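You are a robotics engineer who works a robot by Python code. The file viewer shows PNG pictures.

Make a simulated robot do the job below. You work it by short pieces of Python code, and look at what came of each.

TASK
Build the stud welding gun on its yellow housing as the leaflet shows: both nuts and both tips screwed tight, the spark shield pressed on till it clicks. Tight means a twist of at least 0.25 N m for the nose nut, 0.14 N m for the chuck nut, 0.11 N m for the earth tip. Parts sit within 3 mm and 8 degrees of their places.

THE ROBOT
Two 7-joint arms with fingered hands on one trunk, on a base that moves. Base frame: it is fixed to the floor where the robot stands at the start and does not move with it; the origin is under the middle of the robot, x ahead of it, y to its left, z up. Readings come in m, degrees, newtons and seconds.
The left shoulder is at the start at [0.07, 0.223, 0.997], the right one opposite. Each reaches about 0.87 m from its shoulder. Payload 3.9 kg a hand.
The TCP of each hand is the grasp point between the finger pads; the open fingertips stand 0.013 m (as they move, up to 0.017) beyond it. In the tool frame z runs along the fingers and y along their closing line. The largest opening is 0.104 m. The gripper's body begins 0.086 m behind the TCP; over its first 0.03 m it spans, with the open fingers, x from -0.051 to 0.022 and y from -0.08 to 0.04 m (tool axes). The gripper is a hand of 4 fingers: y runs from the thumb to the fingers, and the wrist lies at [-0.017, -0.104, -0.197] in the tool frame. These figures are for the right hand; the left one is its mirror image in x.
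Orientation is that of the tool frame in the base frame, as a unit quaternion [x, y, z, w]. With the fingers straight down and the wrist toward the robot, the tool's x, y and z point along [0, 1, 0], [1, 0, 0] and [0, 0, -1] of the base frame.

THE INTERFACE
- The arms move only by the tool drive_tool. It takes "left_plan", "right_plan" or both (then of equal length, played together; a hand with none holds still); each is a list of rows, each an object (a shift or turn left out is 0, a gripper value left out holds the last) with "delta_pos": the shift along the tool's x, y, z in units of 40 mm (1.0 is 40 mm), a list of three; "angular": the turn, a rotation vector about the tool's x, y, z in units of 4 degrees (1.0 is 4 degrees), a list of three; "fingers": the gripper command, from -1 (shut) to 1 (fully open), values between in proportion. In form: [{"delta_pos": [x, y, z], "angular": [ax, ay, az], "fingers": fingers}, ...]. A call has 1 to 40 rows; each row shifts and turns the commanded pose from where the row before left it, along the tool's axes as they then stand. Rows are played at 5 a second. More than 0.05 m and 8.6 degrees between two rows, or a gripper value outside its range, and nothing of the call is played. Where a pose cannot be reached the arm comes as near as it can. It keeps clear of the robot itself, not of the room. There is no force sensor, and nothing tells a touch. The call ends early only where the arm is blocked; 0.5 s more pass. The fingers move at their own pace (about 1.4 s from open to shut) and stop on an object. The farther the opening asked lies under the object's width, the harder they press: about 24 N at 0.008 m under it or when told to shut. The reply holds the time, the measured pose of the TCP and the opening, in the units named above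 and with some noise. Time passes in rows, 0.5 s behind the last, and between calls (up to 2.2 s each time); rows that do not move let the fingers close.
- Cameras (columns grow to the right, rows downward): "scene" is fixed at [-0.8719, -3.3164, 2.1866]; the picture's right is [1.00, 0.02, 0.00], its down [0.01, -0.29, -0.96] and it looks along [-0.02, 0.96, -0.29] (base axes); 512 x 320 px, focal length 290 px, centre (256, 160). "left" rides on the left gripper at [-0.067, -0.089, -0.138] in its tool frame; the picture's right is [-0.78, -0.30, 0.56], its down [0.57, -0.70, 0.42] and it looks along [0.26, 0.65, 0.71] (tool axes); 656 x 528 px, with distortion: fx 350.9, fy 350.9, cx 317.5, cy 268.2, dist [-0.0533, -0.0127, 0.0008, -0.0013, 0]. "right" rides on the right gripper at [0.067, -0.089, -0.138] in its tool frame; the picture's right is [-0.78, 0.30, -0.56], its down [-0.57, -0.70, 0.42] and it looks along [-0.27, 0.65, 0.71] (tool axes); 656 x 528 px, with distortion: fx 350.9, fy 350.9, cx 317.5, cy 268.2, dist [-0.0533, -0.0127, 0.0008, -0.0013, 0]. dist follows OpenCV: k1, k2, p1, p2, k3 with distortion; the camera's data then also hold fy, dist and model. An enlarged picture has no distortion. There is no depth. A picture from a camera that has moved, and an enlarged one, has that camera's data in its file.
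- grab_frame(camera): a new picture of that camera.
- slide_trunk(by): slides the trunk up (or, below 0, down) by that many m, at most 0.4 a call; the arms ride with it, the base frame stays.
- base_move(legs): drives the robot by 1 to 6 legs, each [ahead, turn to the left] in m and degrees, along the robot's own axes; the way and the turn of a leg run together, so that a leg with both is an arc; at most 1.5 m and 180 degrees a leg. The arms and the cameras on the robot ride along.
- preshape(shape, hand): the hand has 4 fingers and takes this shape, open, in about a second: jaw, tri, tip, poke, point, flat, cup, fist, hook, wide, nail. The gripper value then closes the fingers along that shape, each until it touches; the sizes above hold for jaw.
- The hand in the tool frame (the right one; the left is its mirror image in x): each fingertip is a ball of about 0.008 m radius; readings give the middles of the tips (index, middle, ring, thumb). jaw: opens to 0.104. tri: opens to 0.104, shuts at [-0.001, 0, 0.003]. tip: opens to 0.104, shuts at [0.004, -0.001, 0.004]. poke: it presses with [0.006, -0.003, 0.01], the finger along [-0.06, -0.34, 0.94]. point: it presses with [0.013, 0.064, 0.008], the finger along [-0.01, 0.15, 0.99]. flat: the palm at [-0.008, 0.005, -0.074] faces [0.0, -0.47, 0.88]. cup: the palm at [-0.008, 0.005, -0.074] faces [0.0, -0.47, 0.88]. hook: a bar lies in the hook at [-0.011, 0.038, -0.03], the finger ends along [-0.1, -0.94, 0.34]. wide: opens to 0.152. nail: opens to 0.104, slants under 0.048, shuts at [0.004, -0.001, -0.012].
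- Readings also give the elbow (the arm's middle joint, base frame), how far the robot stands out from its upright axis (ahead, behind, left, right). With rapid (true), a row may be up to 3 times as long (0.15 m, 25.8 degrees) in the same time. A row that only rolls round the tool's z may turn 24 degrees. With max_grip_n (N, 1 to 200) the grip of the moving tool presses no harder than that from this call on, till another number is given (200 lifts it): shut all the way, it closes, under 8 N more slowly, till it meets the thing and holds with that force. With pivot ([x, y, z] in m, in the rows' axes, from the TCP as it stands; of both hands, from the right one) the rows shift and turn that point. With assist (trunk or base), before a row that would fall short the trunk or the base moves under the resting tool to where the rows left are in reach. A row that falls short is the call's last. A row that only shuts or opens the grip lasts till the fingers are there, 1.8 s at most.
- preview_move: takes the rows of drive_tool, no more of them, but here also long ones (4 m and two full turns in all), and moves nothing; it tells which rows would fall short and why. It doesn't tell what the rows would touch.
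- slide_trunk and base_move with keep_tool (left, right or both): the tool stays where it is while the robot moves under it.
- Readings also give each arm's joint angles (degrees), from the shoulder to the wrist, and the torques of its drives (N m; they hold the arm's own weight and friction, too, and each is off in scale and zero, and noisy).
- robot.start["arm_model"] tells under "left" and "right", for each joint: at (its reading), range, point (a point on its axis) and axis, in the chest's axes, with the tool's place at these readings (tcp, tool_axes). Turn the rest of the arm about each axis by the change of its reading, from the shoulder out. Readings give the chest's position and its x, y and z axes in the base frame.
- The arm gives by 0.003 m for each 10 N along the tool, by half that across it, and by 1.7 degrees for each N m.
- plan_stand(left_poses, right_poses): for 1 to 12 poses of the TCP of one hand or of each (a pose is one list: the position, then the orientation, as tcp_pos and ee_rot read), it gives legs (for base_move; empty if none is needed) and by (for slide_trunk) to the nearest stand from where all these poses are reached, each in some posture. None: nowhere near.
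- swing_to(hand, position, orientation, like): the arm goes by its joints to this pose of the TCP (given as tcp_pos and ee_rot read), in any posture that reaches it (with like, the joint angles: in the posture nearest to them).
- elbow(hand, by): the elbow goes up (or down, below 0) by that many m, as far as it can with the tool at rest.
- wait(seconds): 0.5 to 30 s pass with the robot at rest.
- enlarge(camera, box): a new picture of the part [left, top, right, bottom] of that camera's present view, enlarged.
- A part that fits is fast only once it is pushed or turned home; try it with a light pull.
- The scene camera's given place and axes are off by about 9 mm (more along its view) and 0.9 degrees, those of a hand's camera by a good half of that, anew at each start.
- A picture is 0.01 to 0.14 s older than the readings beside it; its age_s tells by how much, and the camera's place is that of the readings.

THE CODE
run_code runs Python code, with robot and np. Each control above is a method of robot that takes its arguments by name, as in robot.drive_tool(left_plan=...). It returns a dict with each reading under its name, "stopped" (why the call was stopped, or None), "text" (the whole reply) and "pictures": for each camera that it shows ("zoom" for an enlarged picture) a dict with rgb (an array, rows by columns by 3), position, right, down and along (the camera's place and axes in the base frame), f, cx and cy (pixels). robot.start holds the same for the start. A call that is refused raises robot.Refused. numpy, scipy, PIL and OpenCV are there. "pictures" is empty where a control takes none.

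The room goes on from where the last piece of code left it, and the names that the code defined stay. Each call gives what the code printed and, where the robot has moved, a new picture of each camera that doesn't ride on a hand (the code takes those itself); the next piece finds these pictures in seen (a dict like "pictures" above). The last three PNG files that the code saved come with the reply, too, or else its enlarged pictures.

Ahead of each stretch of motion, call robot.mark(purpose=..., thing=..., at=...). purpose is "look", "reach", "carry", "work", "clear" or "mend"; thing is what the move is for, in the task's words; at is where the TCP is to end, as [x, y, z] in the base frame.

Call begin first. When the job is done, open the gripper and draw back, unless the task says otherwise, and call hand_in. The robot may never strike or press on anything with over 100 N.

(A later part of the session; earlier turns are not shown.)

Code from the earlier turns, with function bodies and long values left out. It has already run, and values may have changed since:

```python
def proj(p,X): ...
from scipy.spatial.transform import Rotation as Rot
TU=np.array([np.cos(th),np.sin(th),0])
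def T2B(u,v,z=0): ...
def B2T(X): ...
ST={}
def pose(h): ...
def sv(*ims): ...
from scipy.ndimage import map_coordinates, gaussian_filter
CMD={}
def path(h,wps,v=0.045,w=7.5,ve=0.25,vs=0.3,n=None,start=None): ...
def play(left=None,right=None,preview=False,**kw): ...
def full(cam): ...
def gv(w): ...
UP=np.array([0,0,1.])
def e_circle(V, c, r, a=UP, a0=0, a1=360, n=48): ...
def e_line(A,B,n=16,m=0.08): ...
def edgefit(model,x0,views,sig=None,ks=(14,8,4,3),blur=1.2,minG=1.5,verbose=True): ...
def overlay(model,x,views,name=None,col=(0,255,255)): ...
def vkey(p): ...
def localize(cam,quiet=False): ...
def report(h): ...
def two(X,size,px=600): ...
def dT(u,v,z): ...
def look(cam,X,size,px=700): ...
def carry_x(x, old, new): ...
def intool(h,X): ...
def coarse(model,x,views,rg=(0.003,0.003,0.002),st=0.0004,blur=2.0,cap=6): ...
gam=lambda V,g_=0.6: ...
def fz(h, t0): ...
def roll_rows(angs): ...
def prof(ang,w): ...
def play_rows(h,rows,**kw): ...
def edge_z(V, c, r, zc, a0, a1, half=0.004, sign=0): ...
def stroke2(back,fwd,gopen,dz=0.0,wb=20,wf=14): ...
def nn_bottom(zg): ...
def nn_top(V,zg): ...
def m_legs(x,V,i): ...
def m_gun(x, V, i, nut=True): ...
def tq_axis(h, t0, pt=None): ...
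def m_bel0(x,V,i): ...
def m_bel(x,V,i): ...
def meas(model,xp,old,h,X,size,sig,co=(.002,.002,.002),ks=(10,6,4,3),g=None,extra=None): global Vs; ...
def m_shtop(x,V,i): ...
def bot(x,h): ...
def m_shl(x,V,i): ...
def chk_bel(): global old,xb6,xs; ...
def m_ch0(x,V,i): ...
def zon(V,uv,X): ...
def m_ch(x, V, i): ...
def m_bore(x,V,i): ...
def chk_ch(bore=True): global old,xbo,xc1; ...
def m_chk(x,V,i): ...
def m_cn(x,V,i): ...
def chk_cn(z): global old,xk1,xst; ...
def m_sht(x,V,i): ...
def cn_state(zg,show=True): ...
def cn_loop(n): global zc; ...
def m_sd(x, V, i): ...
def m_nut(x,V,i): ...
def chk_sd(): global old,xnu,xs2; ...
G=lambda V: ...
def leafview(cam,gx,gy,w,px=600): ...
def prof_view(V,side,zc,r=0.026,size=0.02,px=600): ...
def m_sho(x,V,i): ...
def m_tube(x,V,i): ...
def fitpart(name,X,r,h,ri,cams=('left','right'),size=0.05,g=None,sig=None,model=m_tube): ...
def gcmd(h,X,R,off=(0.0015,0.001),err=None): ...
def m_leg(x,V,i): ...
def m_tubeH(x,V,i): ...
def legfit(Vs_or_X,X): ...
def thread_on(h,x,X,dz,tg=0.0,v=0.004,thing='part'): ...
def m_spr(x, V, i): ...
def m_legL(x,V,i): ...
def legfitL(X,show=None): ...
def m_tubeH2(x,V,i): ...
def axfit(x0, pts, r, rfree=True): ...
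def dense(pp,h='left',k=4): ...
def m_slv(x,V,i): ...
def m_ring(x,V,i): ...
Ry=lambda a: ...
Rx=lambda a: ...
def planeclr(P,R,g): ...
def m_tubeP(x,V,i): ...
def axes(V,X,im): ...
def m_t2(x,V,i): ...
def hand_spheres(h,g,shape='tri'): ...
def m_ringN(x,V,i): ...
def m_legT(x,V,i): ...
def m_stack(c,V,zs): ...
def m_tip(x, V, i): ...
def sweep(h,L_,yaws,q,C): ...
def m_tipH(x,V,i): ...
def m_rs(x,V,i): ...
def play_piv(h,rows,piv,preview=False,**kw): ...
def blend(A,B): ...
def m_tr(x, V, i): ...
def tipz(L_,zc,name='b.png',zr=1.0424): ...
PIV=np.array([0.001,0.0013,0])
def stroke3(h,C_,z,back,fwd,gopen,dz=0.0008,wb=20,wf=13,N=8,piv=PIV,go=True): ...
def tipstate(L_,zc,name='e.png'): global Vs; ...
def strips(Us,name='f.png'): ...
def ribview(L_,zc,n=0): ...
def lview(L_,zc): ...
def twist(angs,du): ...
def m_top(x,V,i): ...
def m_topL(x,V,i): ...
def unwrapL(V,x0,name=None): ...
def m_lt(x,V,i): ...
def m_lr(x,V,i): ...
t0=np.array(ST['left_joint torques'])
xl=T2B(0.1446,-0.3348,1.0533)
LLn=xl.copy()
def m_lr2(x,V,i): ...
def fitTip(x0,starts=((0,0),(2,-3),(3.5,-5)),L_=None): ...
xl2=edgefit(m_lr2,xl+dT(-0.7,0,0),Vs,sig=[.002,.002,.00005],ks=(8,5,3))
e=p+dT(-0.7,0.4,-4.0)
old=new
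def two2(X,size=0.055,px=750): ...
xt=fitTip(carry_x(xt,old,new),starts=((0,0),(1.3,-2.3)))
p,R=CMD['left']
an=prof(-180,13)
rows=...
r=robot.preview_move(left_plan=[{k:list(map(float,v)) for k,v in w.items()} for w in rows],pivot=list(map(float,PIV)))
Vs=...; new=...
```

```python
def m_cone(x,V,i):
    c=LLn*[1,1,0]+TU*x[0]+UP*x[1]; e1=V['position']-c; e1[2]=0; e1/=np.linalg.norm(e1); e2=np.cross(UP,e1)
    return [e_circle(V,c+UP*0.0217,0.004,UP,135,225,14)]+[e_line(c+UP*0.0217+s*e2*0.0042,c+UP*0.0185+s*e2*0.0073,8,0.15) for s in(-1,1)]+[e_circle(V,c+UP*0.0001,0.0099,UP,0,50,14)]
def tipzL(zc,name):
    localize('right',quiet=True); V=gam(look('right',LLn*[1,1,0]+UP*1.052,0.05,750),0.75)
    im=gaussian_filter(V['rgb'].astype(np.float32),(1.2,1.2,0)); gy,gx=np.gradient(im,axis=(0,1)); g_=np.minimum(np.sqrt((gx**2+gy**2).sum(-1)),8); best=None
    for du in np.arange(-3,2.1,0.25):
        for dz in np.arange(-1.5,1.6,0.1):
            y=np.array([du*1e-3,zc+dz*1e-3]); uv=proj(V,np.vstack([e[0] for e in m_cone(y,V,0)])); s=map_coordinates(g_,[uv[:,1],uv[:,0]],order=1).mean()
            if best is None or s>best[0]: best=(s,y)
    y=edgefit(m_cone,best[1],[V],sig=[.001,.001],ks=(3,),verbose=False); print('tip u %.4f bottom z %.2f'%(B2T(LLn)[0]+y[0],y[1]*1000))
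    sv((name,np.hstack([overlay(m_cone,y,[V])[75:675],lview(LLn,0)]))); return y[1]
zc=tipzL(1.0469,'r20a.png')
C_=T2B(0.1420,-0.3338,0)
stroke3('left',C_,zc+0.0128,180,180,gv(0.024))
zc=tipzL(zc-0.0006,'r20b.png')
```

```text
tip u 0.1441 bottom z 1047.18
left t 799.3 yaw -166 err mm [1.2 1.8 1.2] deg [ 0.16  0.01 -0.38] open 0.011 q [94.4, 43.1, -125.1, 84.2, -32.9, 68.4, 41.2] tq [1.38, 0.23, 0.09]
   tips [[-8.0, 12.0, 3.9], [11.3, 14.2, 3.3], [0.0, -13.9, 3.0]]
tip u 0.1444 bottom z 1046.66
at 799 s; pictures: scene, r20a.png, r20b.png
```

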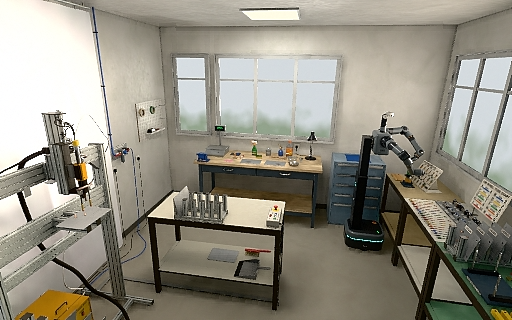

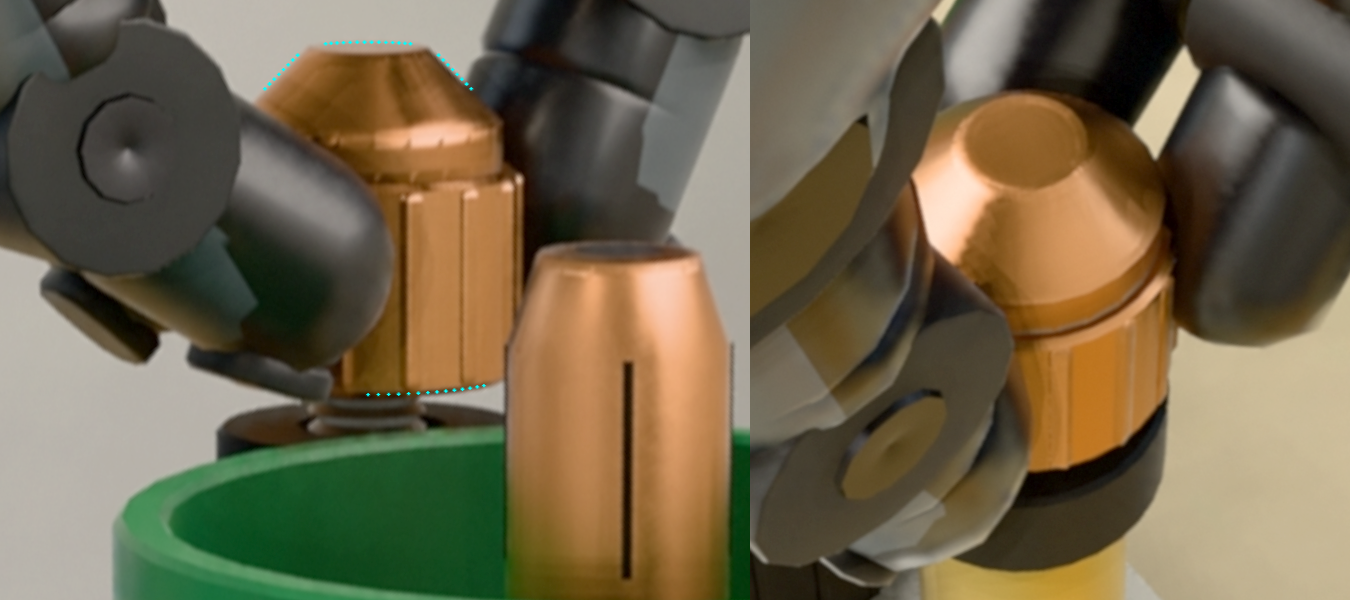

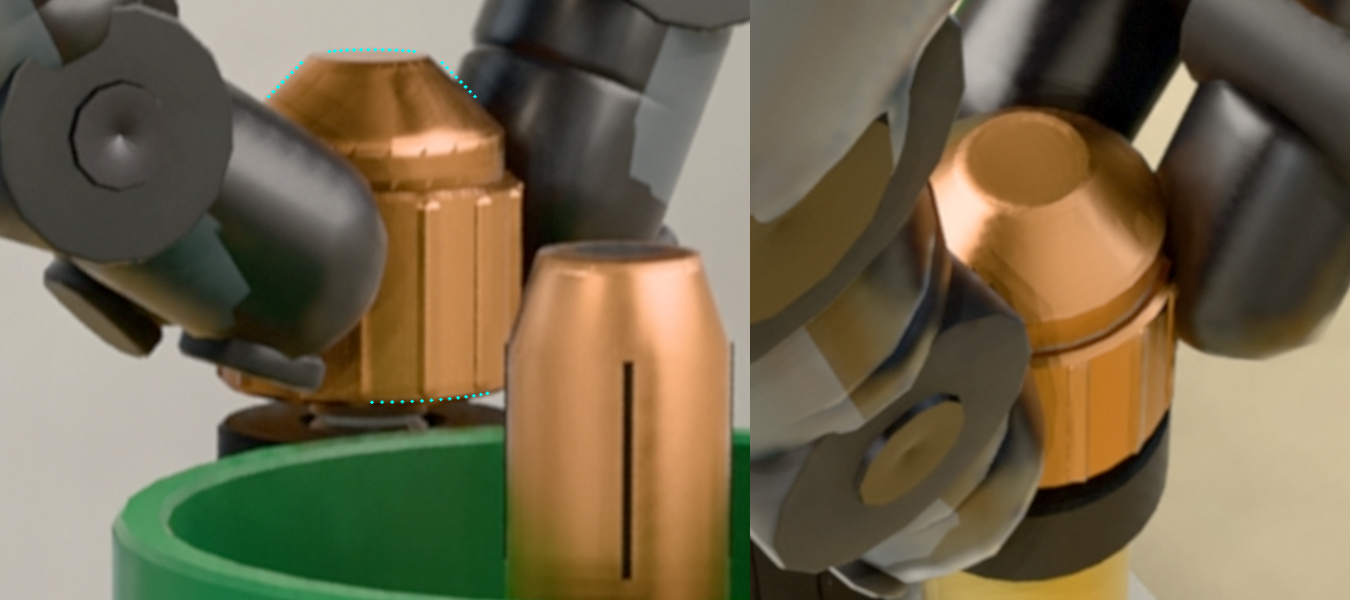

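```python
for i in range(3):
    z0=zc; r=stroke3('left',C_,zc+0.0122,180,180,gv(0.024))
    zc=tipzL(zc-0.0006,'r21%s.png'%'abc'[i])
    if r.get('stopped') or not 0.0003<z0-zc<0.001 or ST['left_opening']<0.008: print('stop'); break
```

```text
left t 807.4 yaw -166 err mm [1.  0.2 0.2] deg [ 0.16  0.01 -0.54] open 0.0128 q [95.5, 42.9, -126.1, 84.5, -32.0, 68.4, 40.7] tq [1.11, 0.41, 0.11]
   tips [[-7.8, 13.0, 3.5], [10.8, 13.3, 4.0], [-1.3, -14.1, 1.5]]
tip u 0.1439 bottom z 1045.87
left t 815.8 yaw -166 err mm [1.9 0.5 0.3] deg [-0.23 -0.25 -0.54] open 0.0128 q [95.5, 42.7, -126.5, 84.5, -31.8, 67.8, 40.3] tq [1.32, 0.53, 0.16]
   tips [[-8.4, 12.9, 2.7], [10.8, 13.3, 4.0], [-1.3, -14.1, 1.5]]
tip u 0.1442 bottom z 1045.28
left t 823.9 yaw -166 err mm [1.6 1.  0.5] deg [ 0.16  0.01 -0.79] open 0.0135 q [96.4, 42.1, -127.7, 84.5, -30.5, 67.8, 39.5] tq [1.17, 0.47, 0.06]
   tips [[-8.4, 12.9, 2.7], [10.5, 14.2, 3.2], [-0.3, -14.1, 2.5]]
tip u 0.1442 bottom z 1044.78
at 824 s; pictures: scene, r21a.png, r21b.png, r21c.png
```

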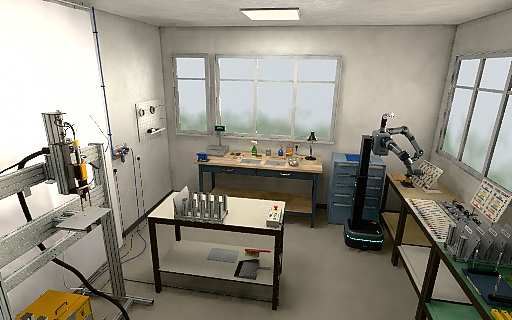

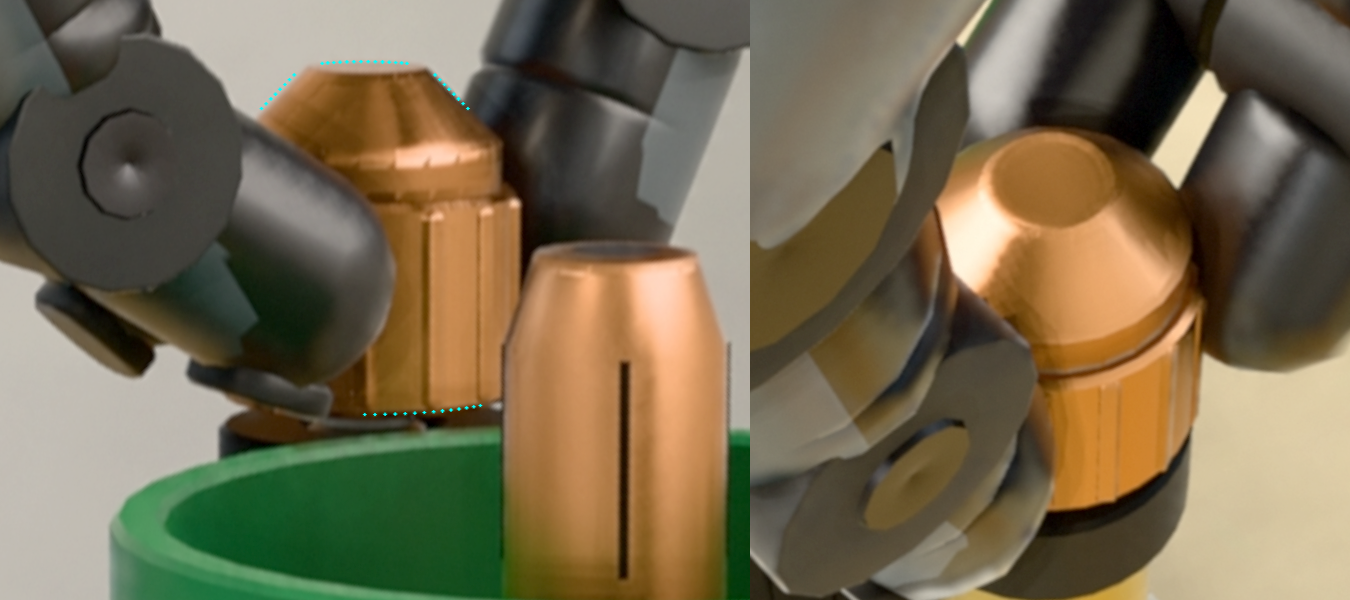

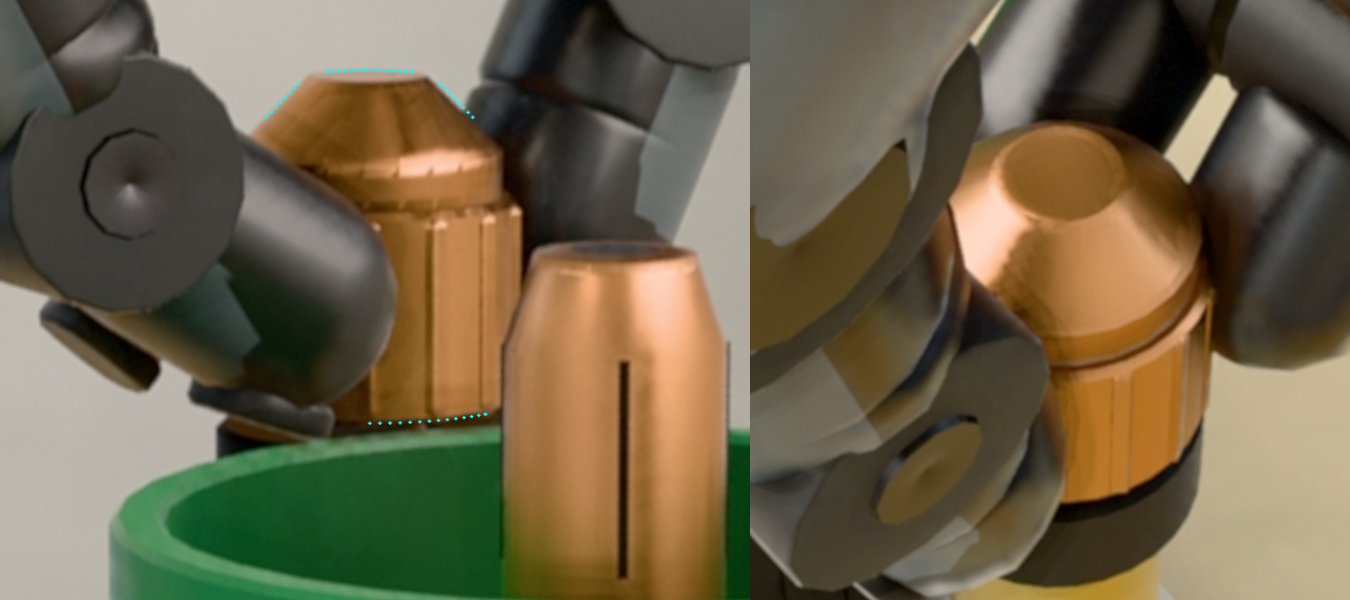

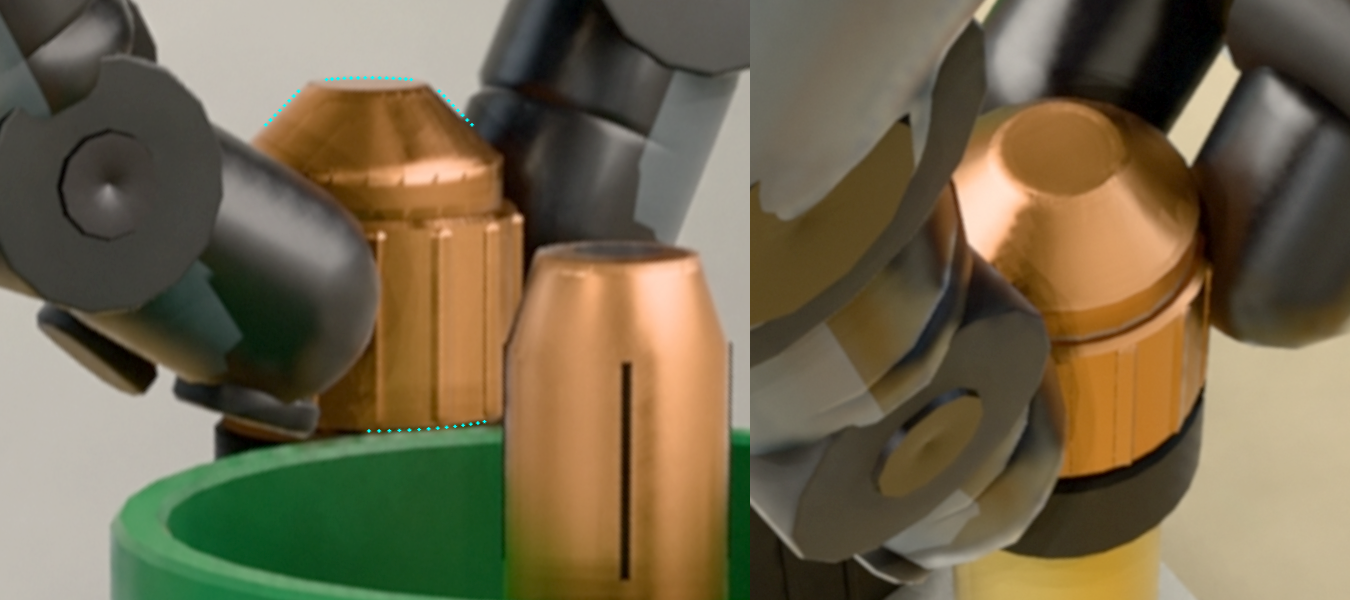

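```python
C_=T2B(0.1422,-0.3342,0)
r=stroke3('left',C_,zc+0.0122,180,180,gv(0.024))
zc=tipzL(zc-0.0006,'r22a.png')
```

```text
left t 831.9 yaw -166 err mm [1.  2.1 0.9] deg [ 0.15  0.33 -0.54] open 0.012 q [94.9, 42.2, -126.6, 83.7, -31.5, 68.2, 39.9] tq [1.21, -0.13, -0.05]
   tips [[-8.2, 12.3, 3.8], [10.5, 14.2, 3.2], [-0.4, -14.0, 3.4]]
tip u 0.1437 bottom z 1043.48
at 832 s; pictures: scene, r22a.png
```

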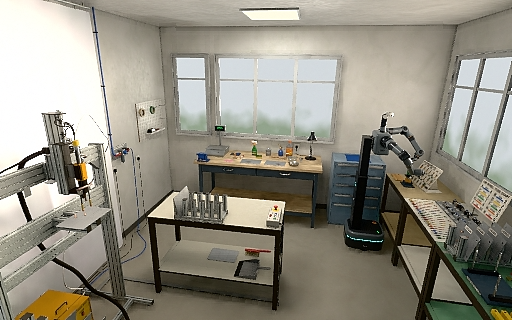

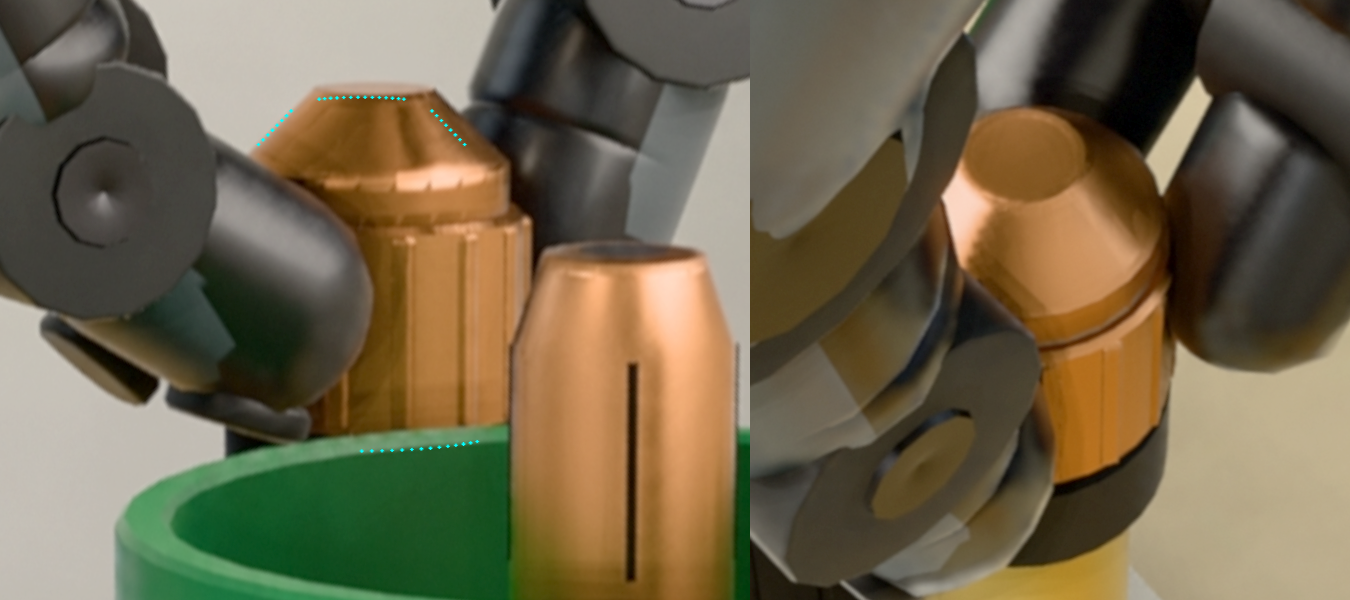

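```python
def m_cone(x,V,i):
    c=LLn*[1,1,0]+TU*x[0]+UP*x[1]; e1=V['position']-c; e1[2]=0; e1/=np.linalg.norm(e1); e2=np.cross(UP,e1)
    return [e_circle(V,c+UP*0.0217,0.004,UP,135,225,20)]+[e_line(c+UP*0.0217+s*e2*0.0042,c+UP*0.0185+s*e2*0.0073,8,0.15) for s in(-1,1)]
zc=tipzL(1.0443,'r23a.png')
```

```text
tip u 0.1446 bottom z 1044.46
at 832 s; pictures: r23a.png
```

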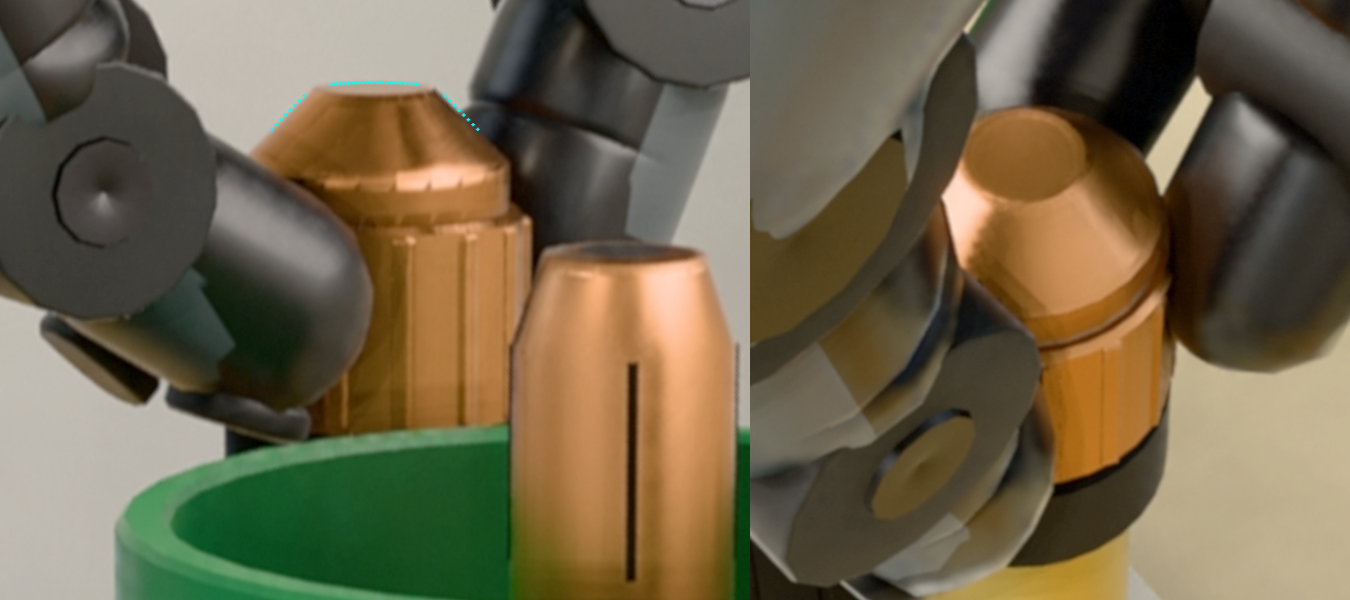

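```python
C_=T2B(0.1420,-0.3339,0)
r=stroke3('left',C_,zc+0.0122,180,180,gv(0.024),dz=0.0006)
zc=tipzL(zc-0.0006,'r24a.png')
```

```text
left t 840.2 yaw -166 err mm [0.3 2.6 0.7] deg [ 0.17 -0.15 -0.54] open 0.0125 q [95.4, 42.3, -127.0, 84.1, -31.3, 67.8, 39.9] tq [1.36, 0.01, -0.12]
   tips [[-8.2, 10.3, 2.3], [11.3, 15.5, 2.9], [-1.2, -11.8, 1.9]]
tip u 0.1444 bottom z 1044.05
at 840 s; pictures: scene, r24a.png
```

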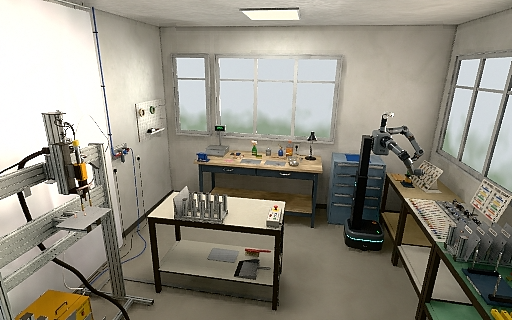

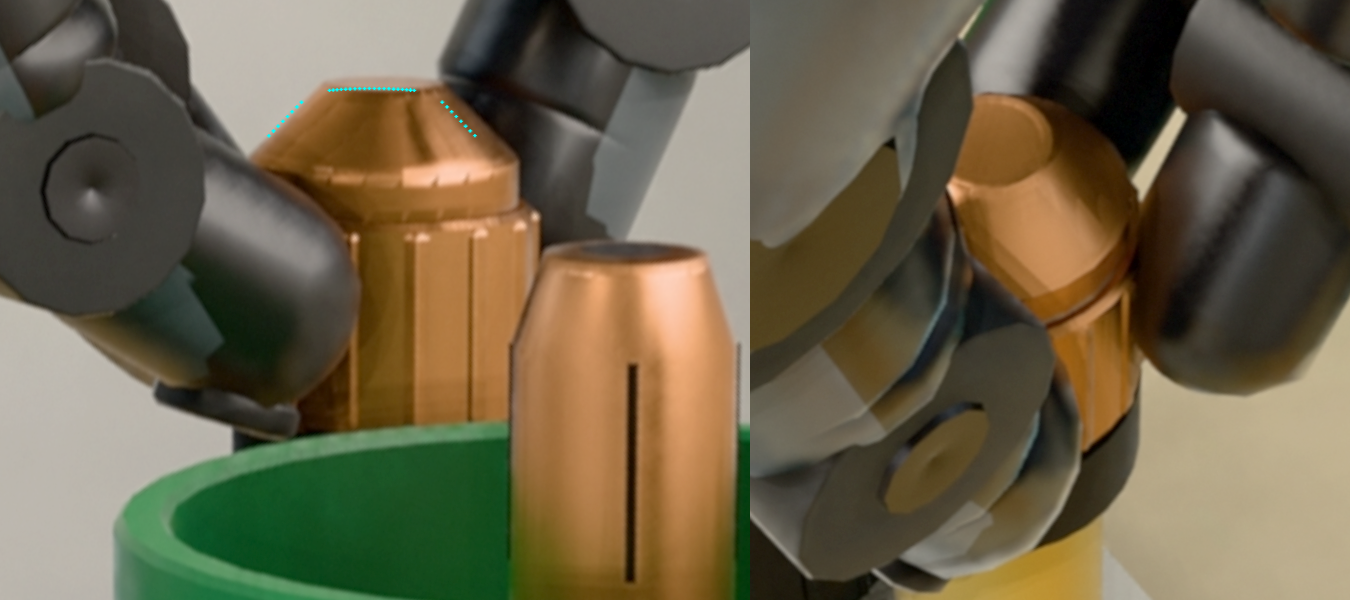

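```python
rows=stroke3('left',T2B(0.1425,-0.3345,0),1.0437+0.0122,121,180,gv(0.024),go=False)
nb=2+len(prof(121,20)); rows=rows[:nb]
play_piv('left',rows,PIV)
Vs=two2(LLn); new=report('left')
def m_topLR(x,V,i):
    c=x[:3]
    if V['cam']=='left': return m_topL(x,V,i)
    e1=V['position']-c; e1[2]=0; e1/=np.linalg.norm(e1); e2=np.cross(UP,e1)
    return [e_circle(V,c+UP*0.0217,0.004,UP,135,225,20)]+[e_line(c+UP*0.0217+s*e2*0.0042,c+UP*0.0185+s*e2*0.0073,8,0.15) for s in(-1,1)]
x=coarse(m_topLR,T2B(0.1443,-0.3344,1.0437),Vs,rg=(.002,.002,.001)); x=edgefit(m_topLR,x,Vs,sig=[.002]*3,ks=(6,4,3)); print(B2T(x).round(4),(intool('left',x)*1000).round(1))
sv(('r25a.png',overlay(m_topLR,x,Vs)))
```

```text
left t 843.5 yaw -45 err mm [ 2.1 -0.3 -0.2] deg [ 0.15  0.29 -0.47] open 0.0229 q [94.3, 68.3, -135.2, 129.5, -2.6, -24.9, 99.6] tq [-0.71, -0.12, 0.11]
   tips [[-8.9, 20.0, 4.6], [10.5, 20.1, 3.9], [-0.5, -20.9, 3.6]]
loc l843.5 96 rms 0.76 [0.74 0.85 0.6 ] [ 0.05  -0.031  0.108]
loc r843.5 159 rms 0.41 [ 0.46  1.02 -0.65] [0.022 0.06  0.039]
left true-cmd mm [ 2.8 -0.2  2.1] deg [ 0.03  0.2  -0.24]
fit inliers 0.39 med px 0.14
[ 0.1446 -0.3339  1.0438] [ 0.8  0.6 14.2]
at 843 s; pictures: scene, r25a.png
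```

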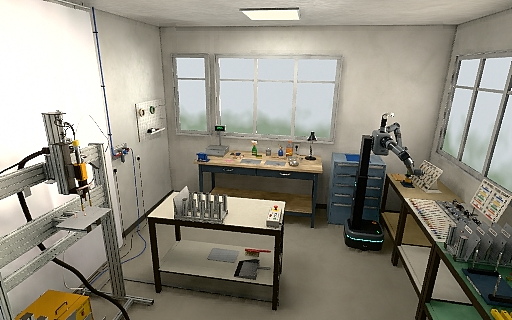

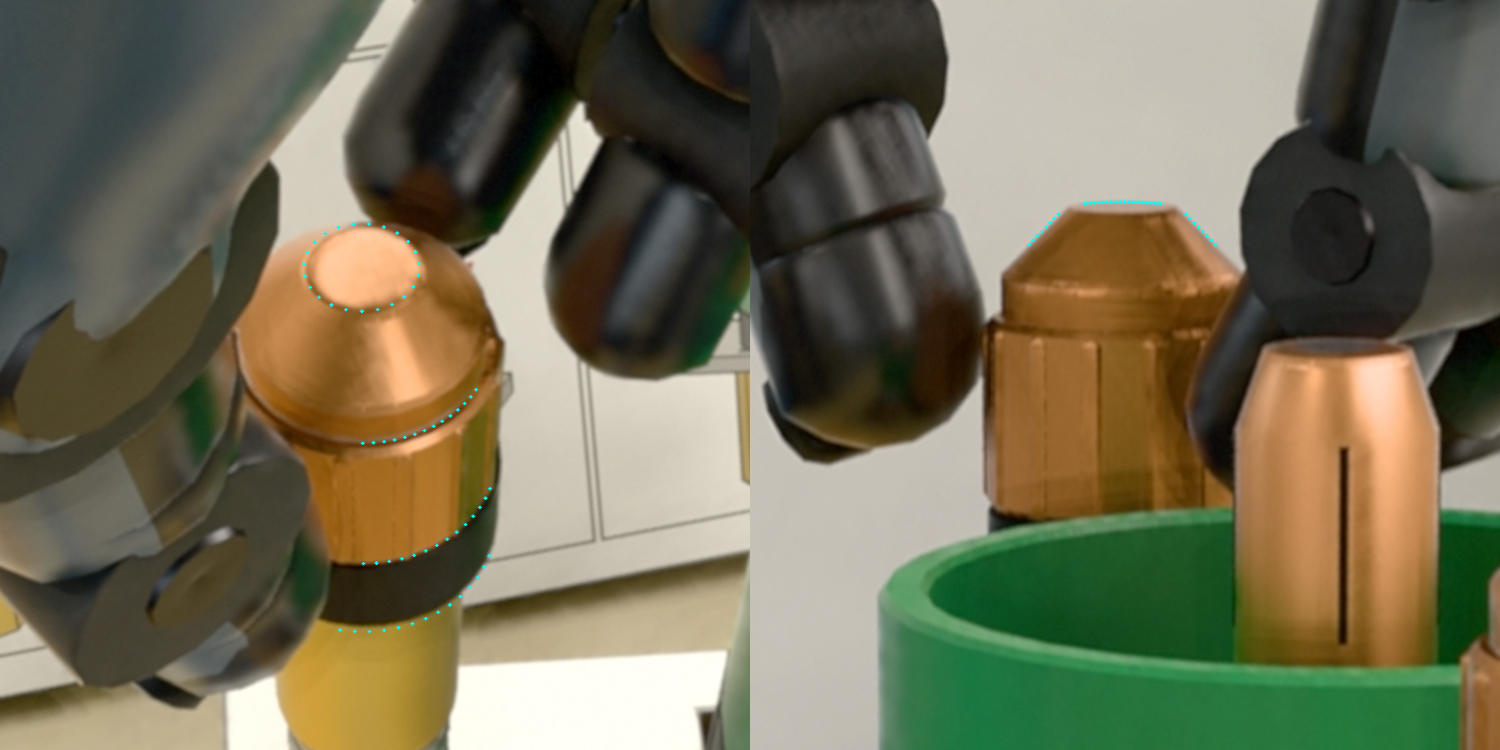

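```python
p,R=CMD['left']; d=np.array([0.8-0.3,0.6-2.8,0.5])*1e-3
robot.mark(purpose='work',thing='copper tip',at=list(map(float,p+R@d)))
PV3=np.array([0.0003,0.0028,0])
play_piv('left',[{'delta_pos':list(d/0.04)},{'fingers':-1}],PV3,max_grip_n=21)
def lrib():
    for _ in range(3):
        k0=vkey(full('left')); localize('left',quiet=True); p,R=pose('left'); VL=gam(look('left',p+R@np.array([0.001,0.002,0.005]),0.04,600),0.75)
        if vkey(full('left'))==k0: break
    g=report('left'); return g,unwrapL(VL,x)
g0,u0=lrib()
play_piv('left',roll_rows([-4,-7,-8,-7,-4]),PV3)
g1,u1=lrib()
sv(('r26a.png',np.vstack([u0[0],u1[0]])),('r26b.png',np.hstack([u0[1],u1[1]])))
```

```text
left t 844.9 yaw -45 err mm [ 0.8 -0.3  0.9] deg [ 0.18  0.18 -0.62] open 0.0097 q [92.3, 69.6, -133.5, 130.0, -1.5, -25.2, 96.6] tq [-0.7, -0.13, 0.12]
   tips [[-8.4, 12.1, 3.6], [10.7, 14.9, 3.0], [0.3, -13.6, 2.5]]
left true-cmd mm [ 2.3 -0.4  1.3] deg [ 0.07  0.08 -0.54]
in tool [ 1.28  3.75 13.89]
left t 846.4 yaw -75 err mm [-0.3 -0.8  0.6] deg [-0.11 -0.12 -0.38] open 0.0082 q [95.9, 67.6, -135.5, 119.7, -6.5, 2.8, 80.6] tq [-0.14, -0.16, 0.09]
   tips [[-8.0, 11.5, 3.4], [11.5, 11.8, 3.3], [-3.5, -12.9, 2.8]]
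left true-cmd mm [ 2.2 -1.2  1.3] deg [-0.2  -0.15 -0.5 ]
in tool [ 2.23  3.2  14.87]
at 846 s; pictures: scene, r26a.png, r26b.png
```

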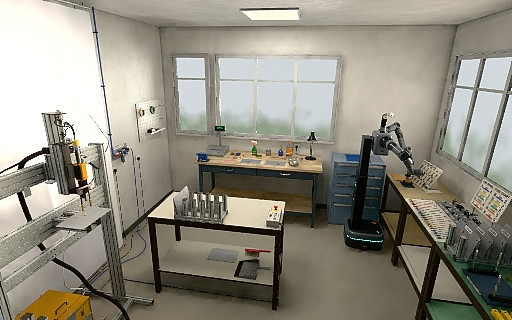

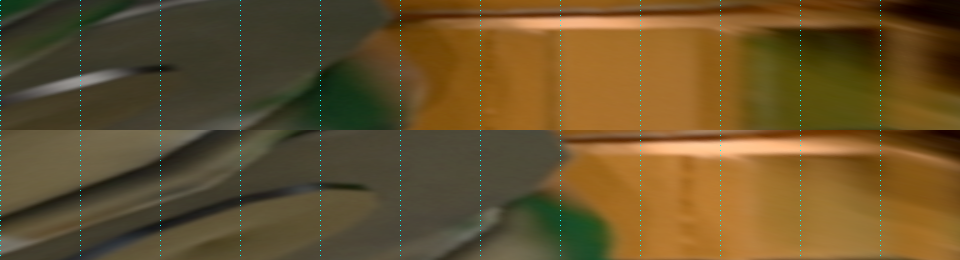

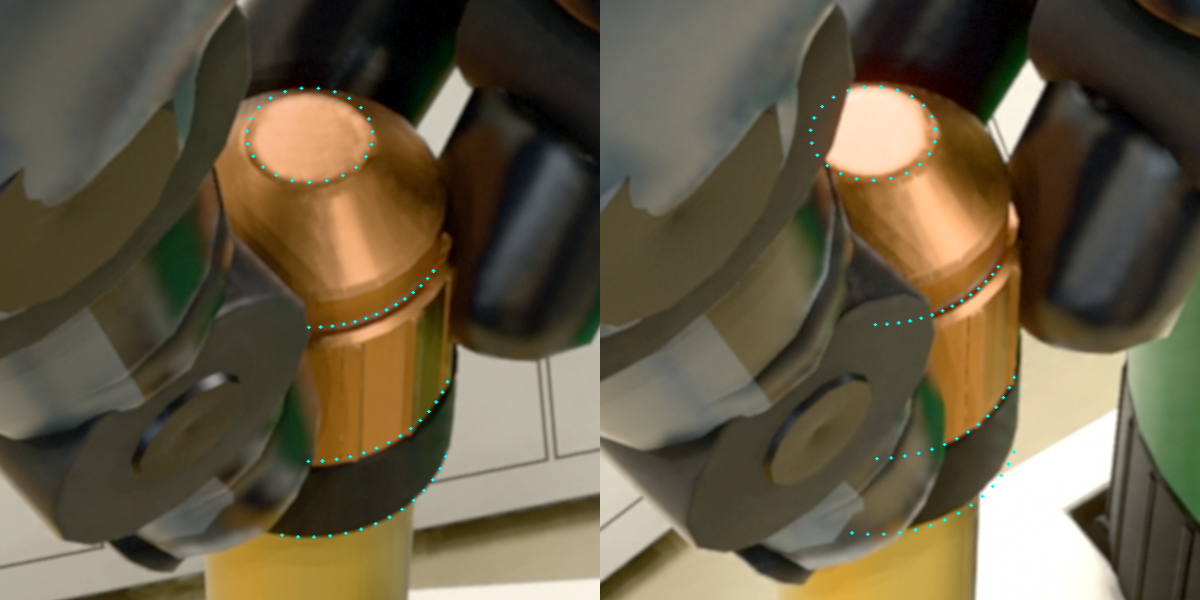

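```python
rows=[{'angular':[0,0,a/4],'delta_pos':[0.0017*a/13/0.04,0,0]} for a in (4,5,4)]
play_piv('left',rows,np.array([0.0012,0.003,0]))
g2,u2=lrib()
sv(('r27a.png',np.vstack([u0[0],u1[0],u2[0]])),('r27b.png',np.hstack([u1[1],u2[1]])))
```

```text
left t 847.2 yaw -88 err mm [-1.8 -1.5 -0.9] deg [ 0.02  0.34 -0.34] open 0.0081 q [96.9, 64.6, -135.6, 113.8, -8.6, 14.9, 75.2] tq [0.11, -0.72, -0.07]
   tips [[-8.3, 9.5, 3.8], [10.2, 13.7, 3.4], [-3.2, -8.6, 0.8]]
left true-cmd mm [ 0.8 -1.9  0.7] deg [-0.17 -0.09 -0.47]
in tool [ 0.36  1.22 12.34]
at 848 s; pictures: scene, r27a.png, r27b.png
```

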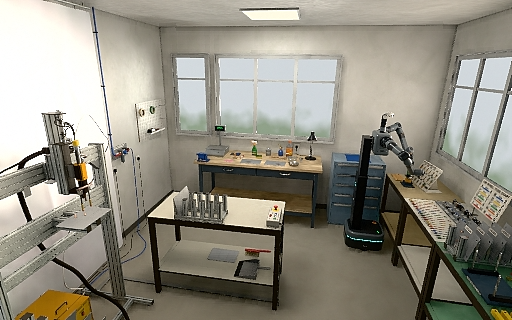

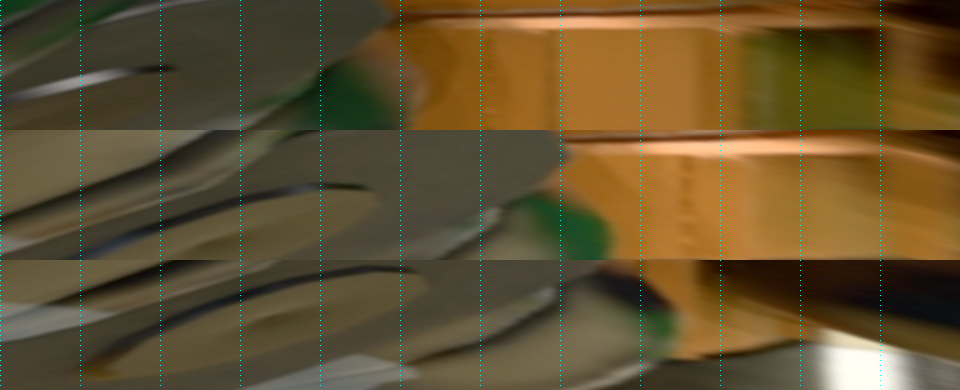

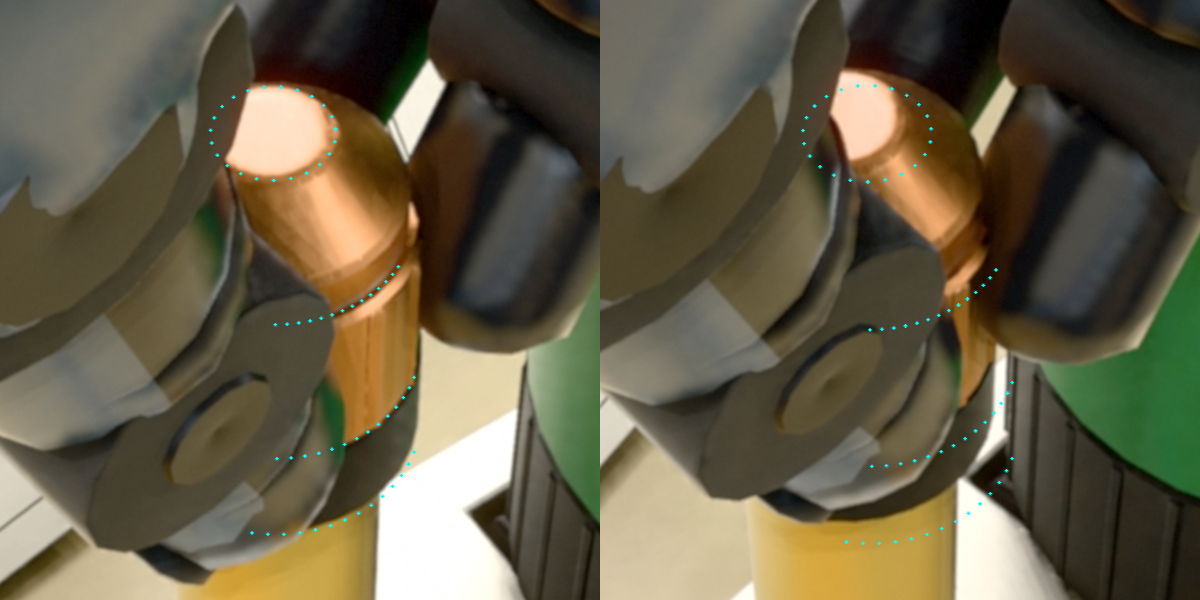

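```python
robot.mark(purpose='work',thing='copper tip',at=list(map(float,CMD['left'][0])))
play_piv('left',[{'fingers':gv(0.024)}],PV3)
Vs=two2(LLn); g3=report('left')
print('springback mm',((g3[0]-g2[0])*1000).round(2),np.degrees(Rot.from_matrix(g3[1]@g2[1].T).as_rotvec()).round(2))
x=coarse(m_topLR,T2B(0.146,-0.334,1.0437),Vs,rg=(.003,.002,.001)); x=edgefit(m_topLR,x,Vs,sig=[.002]*3,ks=(6,4,3)); print(B2T(x).round(4),(intool('left',x)*1000).round(1))
g3,u3=lrib()
sv(('r28a.png',overlay(m_topLR,x,Vs)),('r28b.png',np.vstack([u0[0],u1[0],u3[0]])))
```

```text
left t 849.0 yaw -88 err mm [ 1.8 -2.4  0.7] deg [-0.01 -0.11 -0.57] open 0.0239 q [96.8, 64.6, -135.4, 113.6, -8.7, 14.9, 74.9] tq [0.13, 0.12, 0.13]
   tips [[-10.2, 19.5, 4.4], [10.6, 19.6, 3.3], [-0.2, -21.2, 2.9]]
loc l849.0 55 rms 0.60 [ 1.5  -1.24  0.  ] [-0.039  0.064  0.008]
loc r849.0 150 rms 0.43 [ 0.67  1.06 -0.72] [0.026 0.079 0.045]
left true-cmd mm [ 3.9 -2.   1.2] deg [-0.1  -0.09 -0.54]
springback mm [ 3.08 -0.12  0.46] [ 0.08  0.   -0.08]
fit inliers 0.29 med px 0.44
[ 0.1459 -0.3351  1.043 ] [-1.4  2.8 13.6]
left true-cmd mm [ 3.9 -2.   1.2] deg [-0.1  -0.09 -0.54]
in tool [-1.16  2.37 13.82]
at 849 s; pictures: scene, r28a.png, r28b.png
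```

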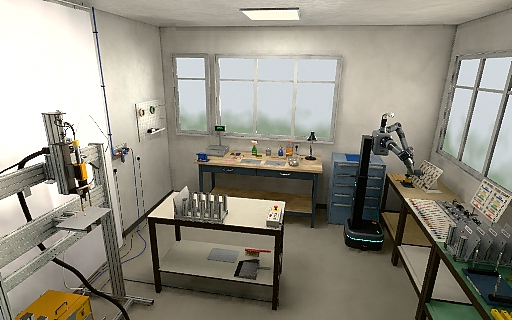

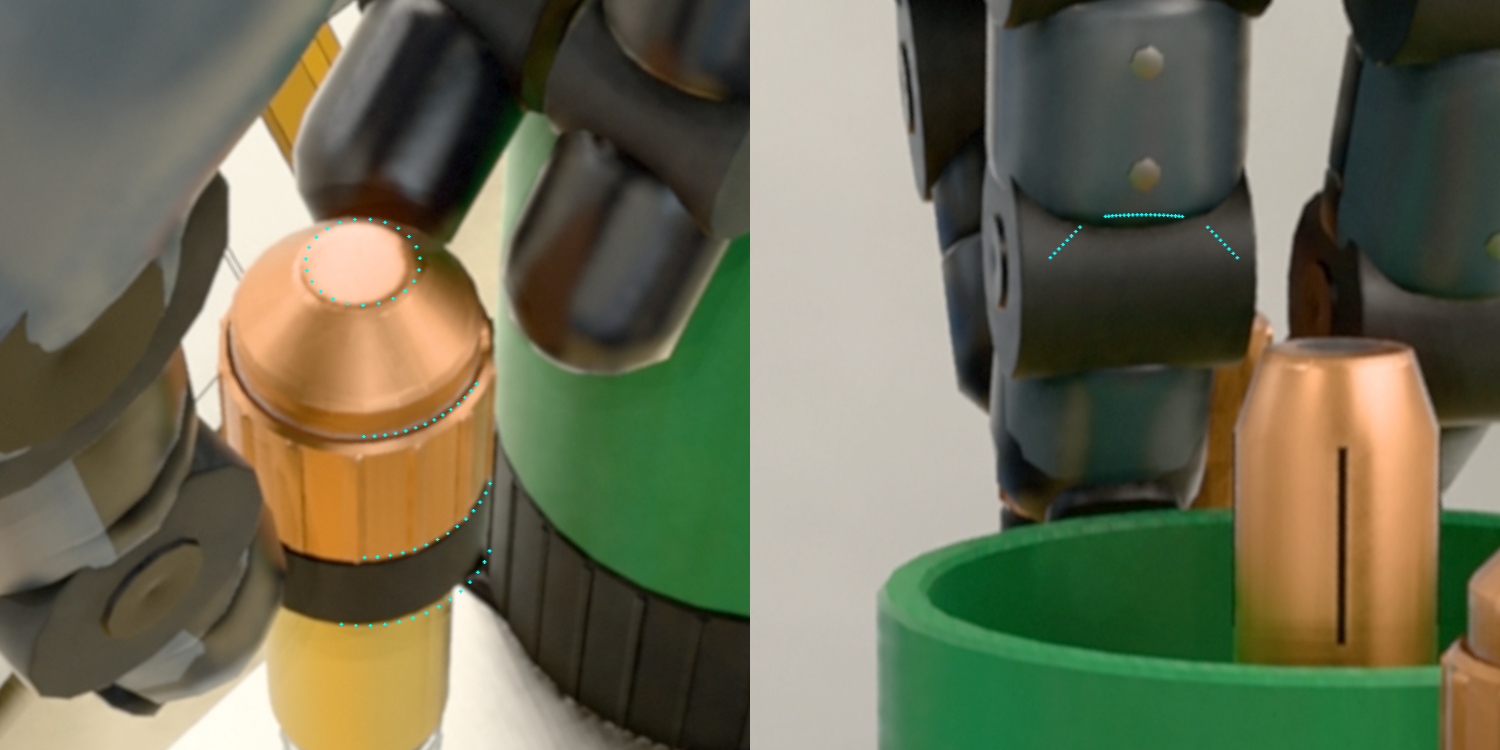

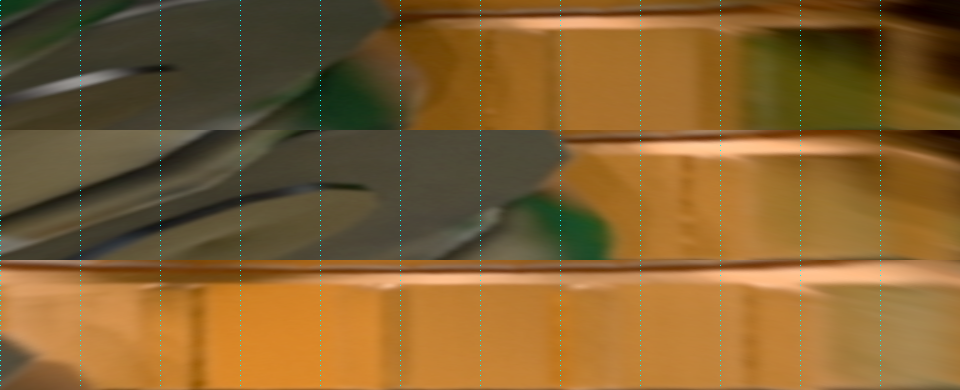

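```python
robot.mark(purpose='work',thing='copper tip',at=list(map(float,CMD['left'][0])))
PV3=np.array([-0.0005,0.0028,0])
play_piv('left',[{'fingers':-1}],PV3,max_grip_n=21)
g4,u4=lrib()
play_piv('left',roll_rows([-4,-5,-5,-4]),PV3)
g5,u5=lrib()
sv(('r29a.png',np.vstack([u3[0],u4[0],u5[0]])),('r29b.png',np.hstack([u3[1],u4[1],u5[1]])))
```

```text
left t 850.3 yaw -88 err mm [ 1.8 -2.6  0.5] deg [-0.01 -0.11 -0.57] open 0.0084 q [96.8, 64.6, -135.3, 113.6, -8.7, 14.9, 74.9] tq [0.12, 0.15, 0.07]
   tips [[-7.8, 12.5, 4.8], [10.4, 11.1, 4.2], [1.0, -14.5, 3.6]]
left true-cmd mm [ 3.7 -2.1  0.9] deg [-0.12 -0.09 -0.54]
in tool [-1.1   2.28 13.87]
left t 851.6 yaw -106 err mm [ 2.5 -2.3  0.5] deg [ 0.14  0.09 -0.41] open 0.0064 q [96.3, 60.2, -133.1, 105.3, -14.1, 30.2, 68.6] tq [0.51, 0.28, 0.06]
   tips [[-7.8, 14.3, 5.3], [10.9, 9.3, 2.9], [-2.0, -14.4, 3.2]]
left true-cmd mm [ 4.3 -3.   1. ] deg [ 0.18  0.02 -0.41]
in tool [-2.08  2.67 13.68]
at 852 s; pictures: scene, r29a.png, r29b.png
```

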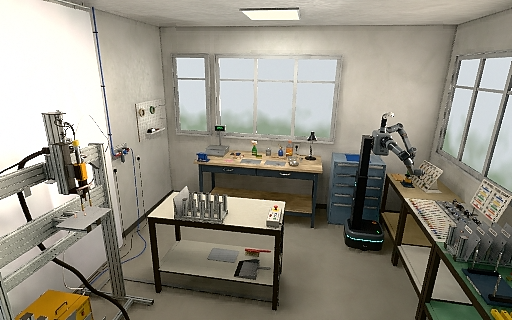

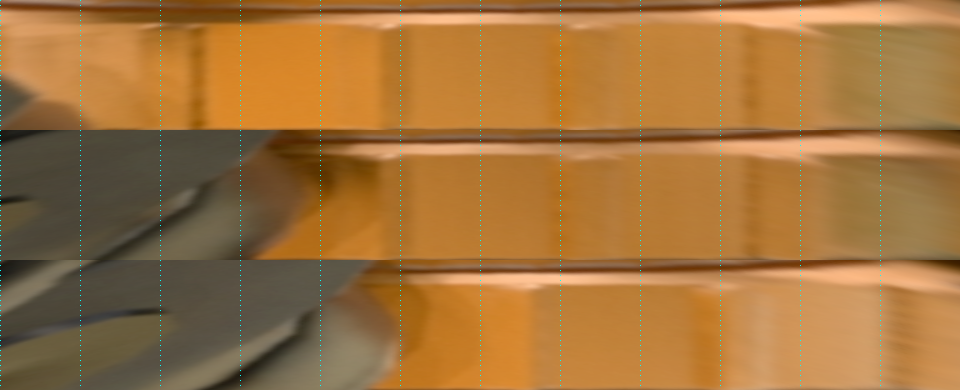

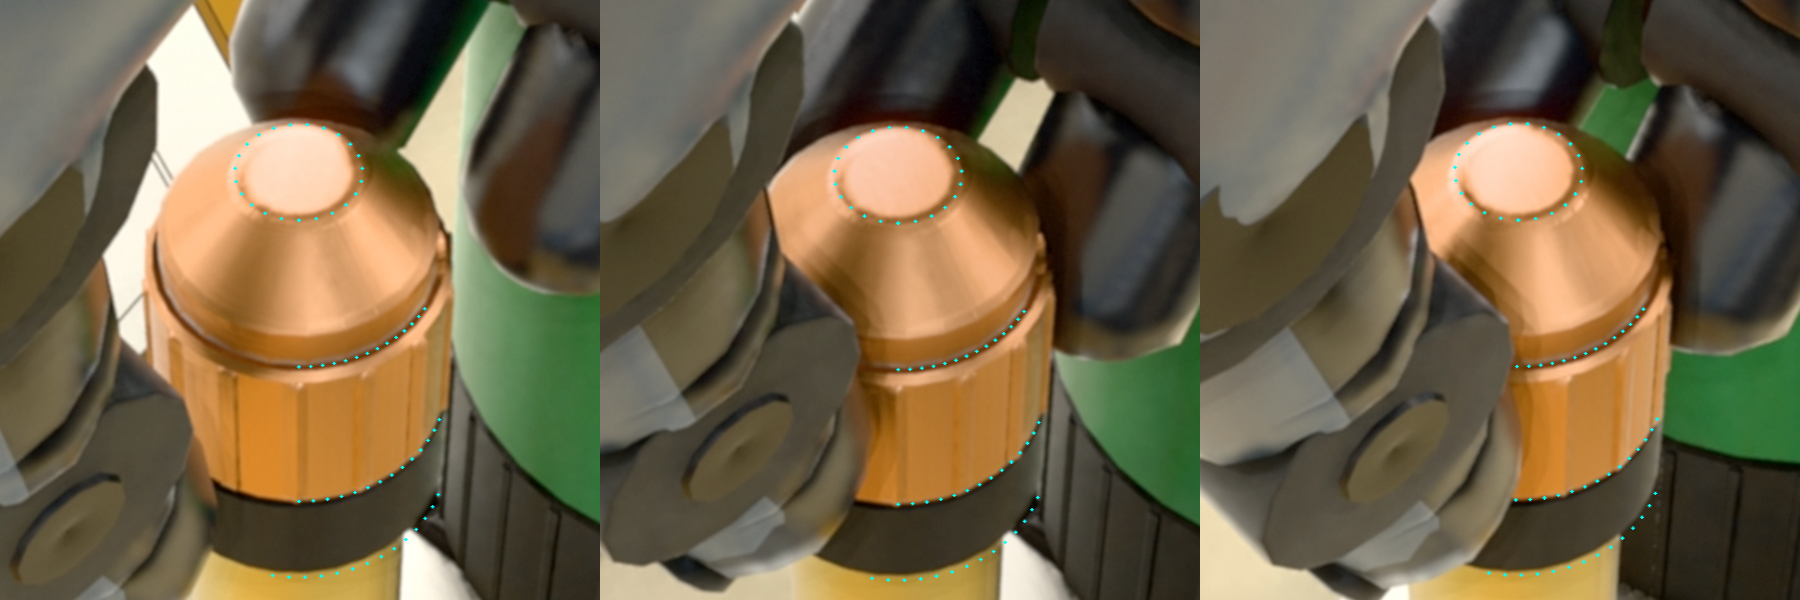

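```python
rows=[{'angular':[0,0,a/4],'delta_pos':[-0.0007*a/14/0.04,0,0]} for a in (4,6,4)]
play_piv('left',rows,np.array([-0.0015,0.0028,0]))
g6,u6=lrib()
sv(('r30a.png',np.vstack([u4[0],u5[0],u6[0]])),('r30b.png',np.hstack([u5[1],u6[1]])))
```

```text
left t 852.7 yaw -120 err mm [ 2.3 -2.4  0.1] deg [-0.22  0.08 -0.26] open 0.0052 q [93.0, 57.2, -128.2, 98.6, -20.9, 41.2, 64.6] tq [0.59, 1.07, 0.15]
   tips [[-7.8, 14.3, 5.3], [11.0, 8.2, 3.4], [-3.7, -13.3, 3.2]]
left true-cmd mm [ 5.2 -3.1  1. ] deg [-0.23 -0.02 -0.03]
in tool [-2.67  3.42 13.98]
at 853 s; pictures: scene, r30a.png, r30b.png
```

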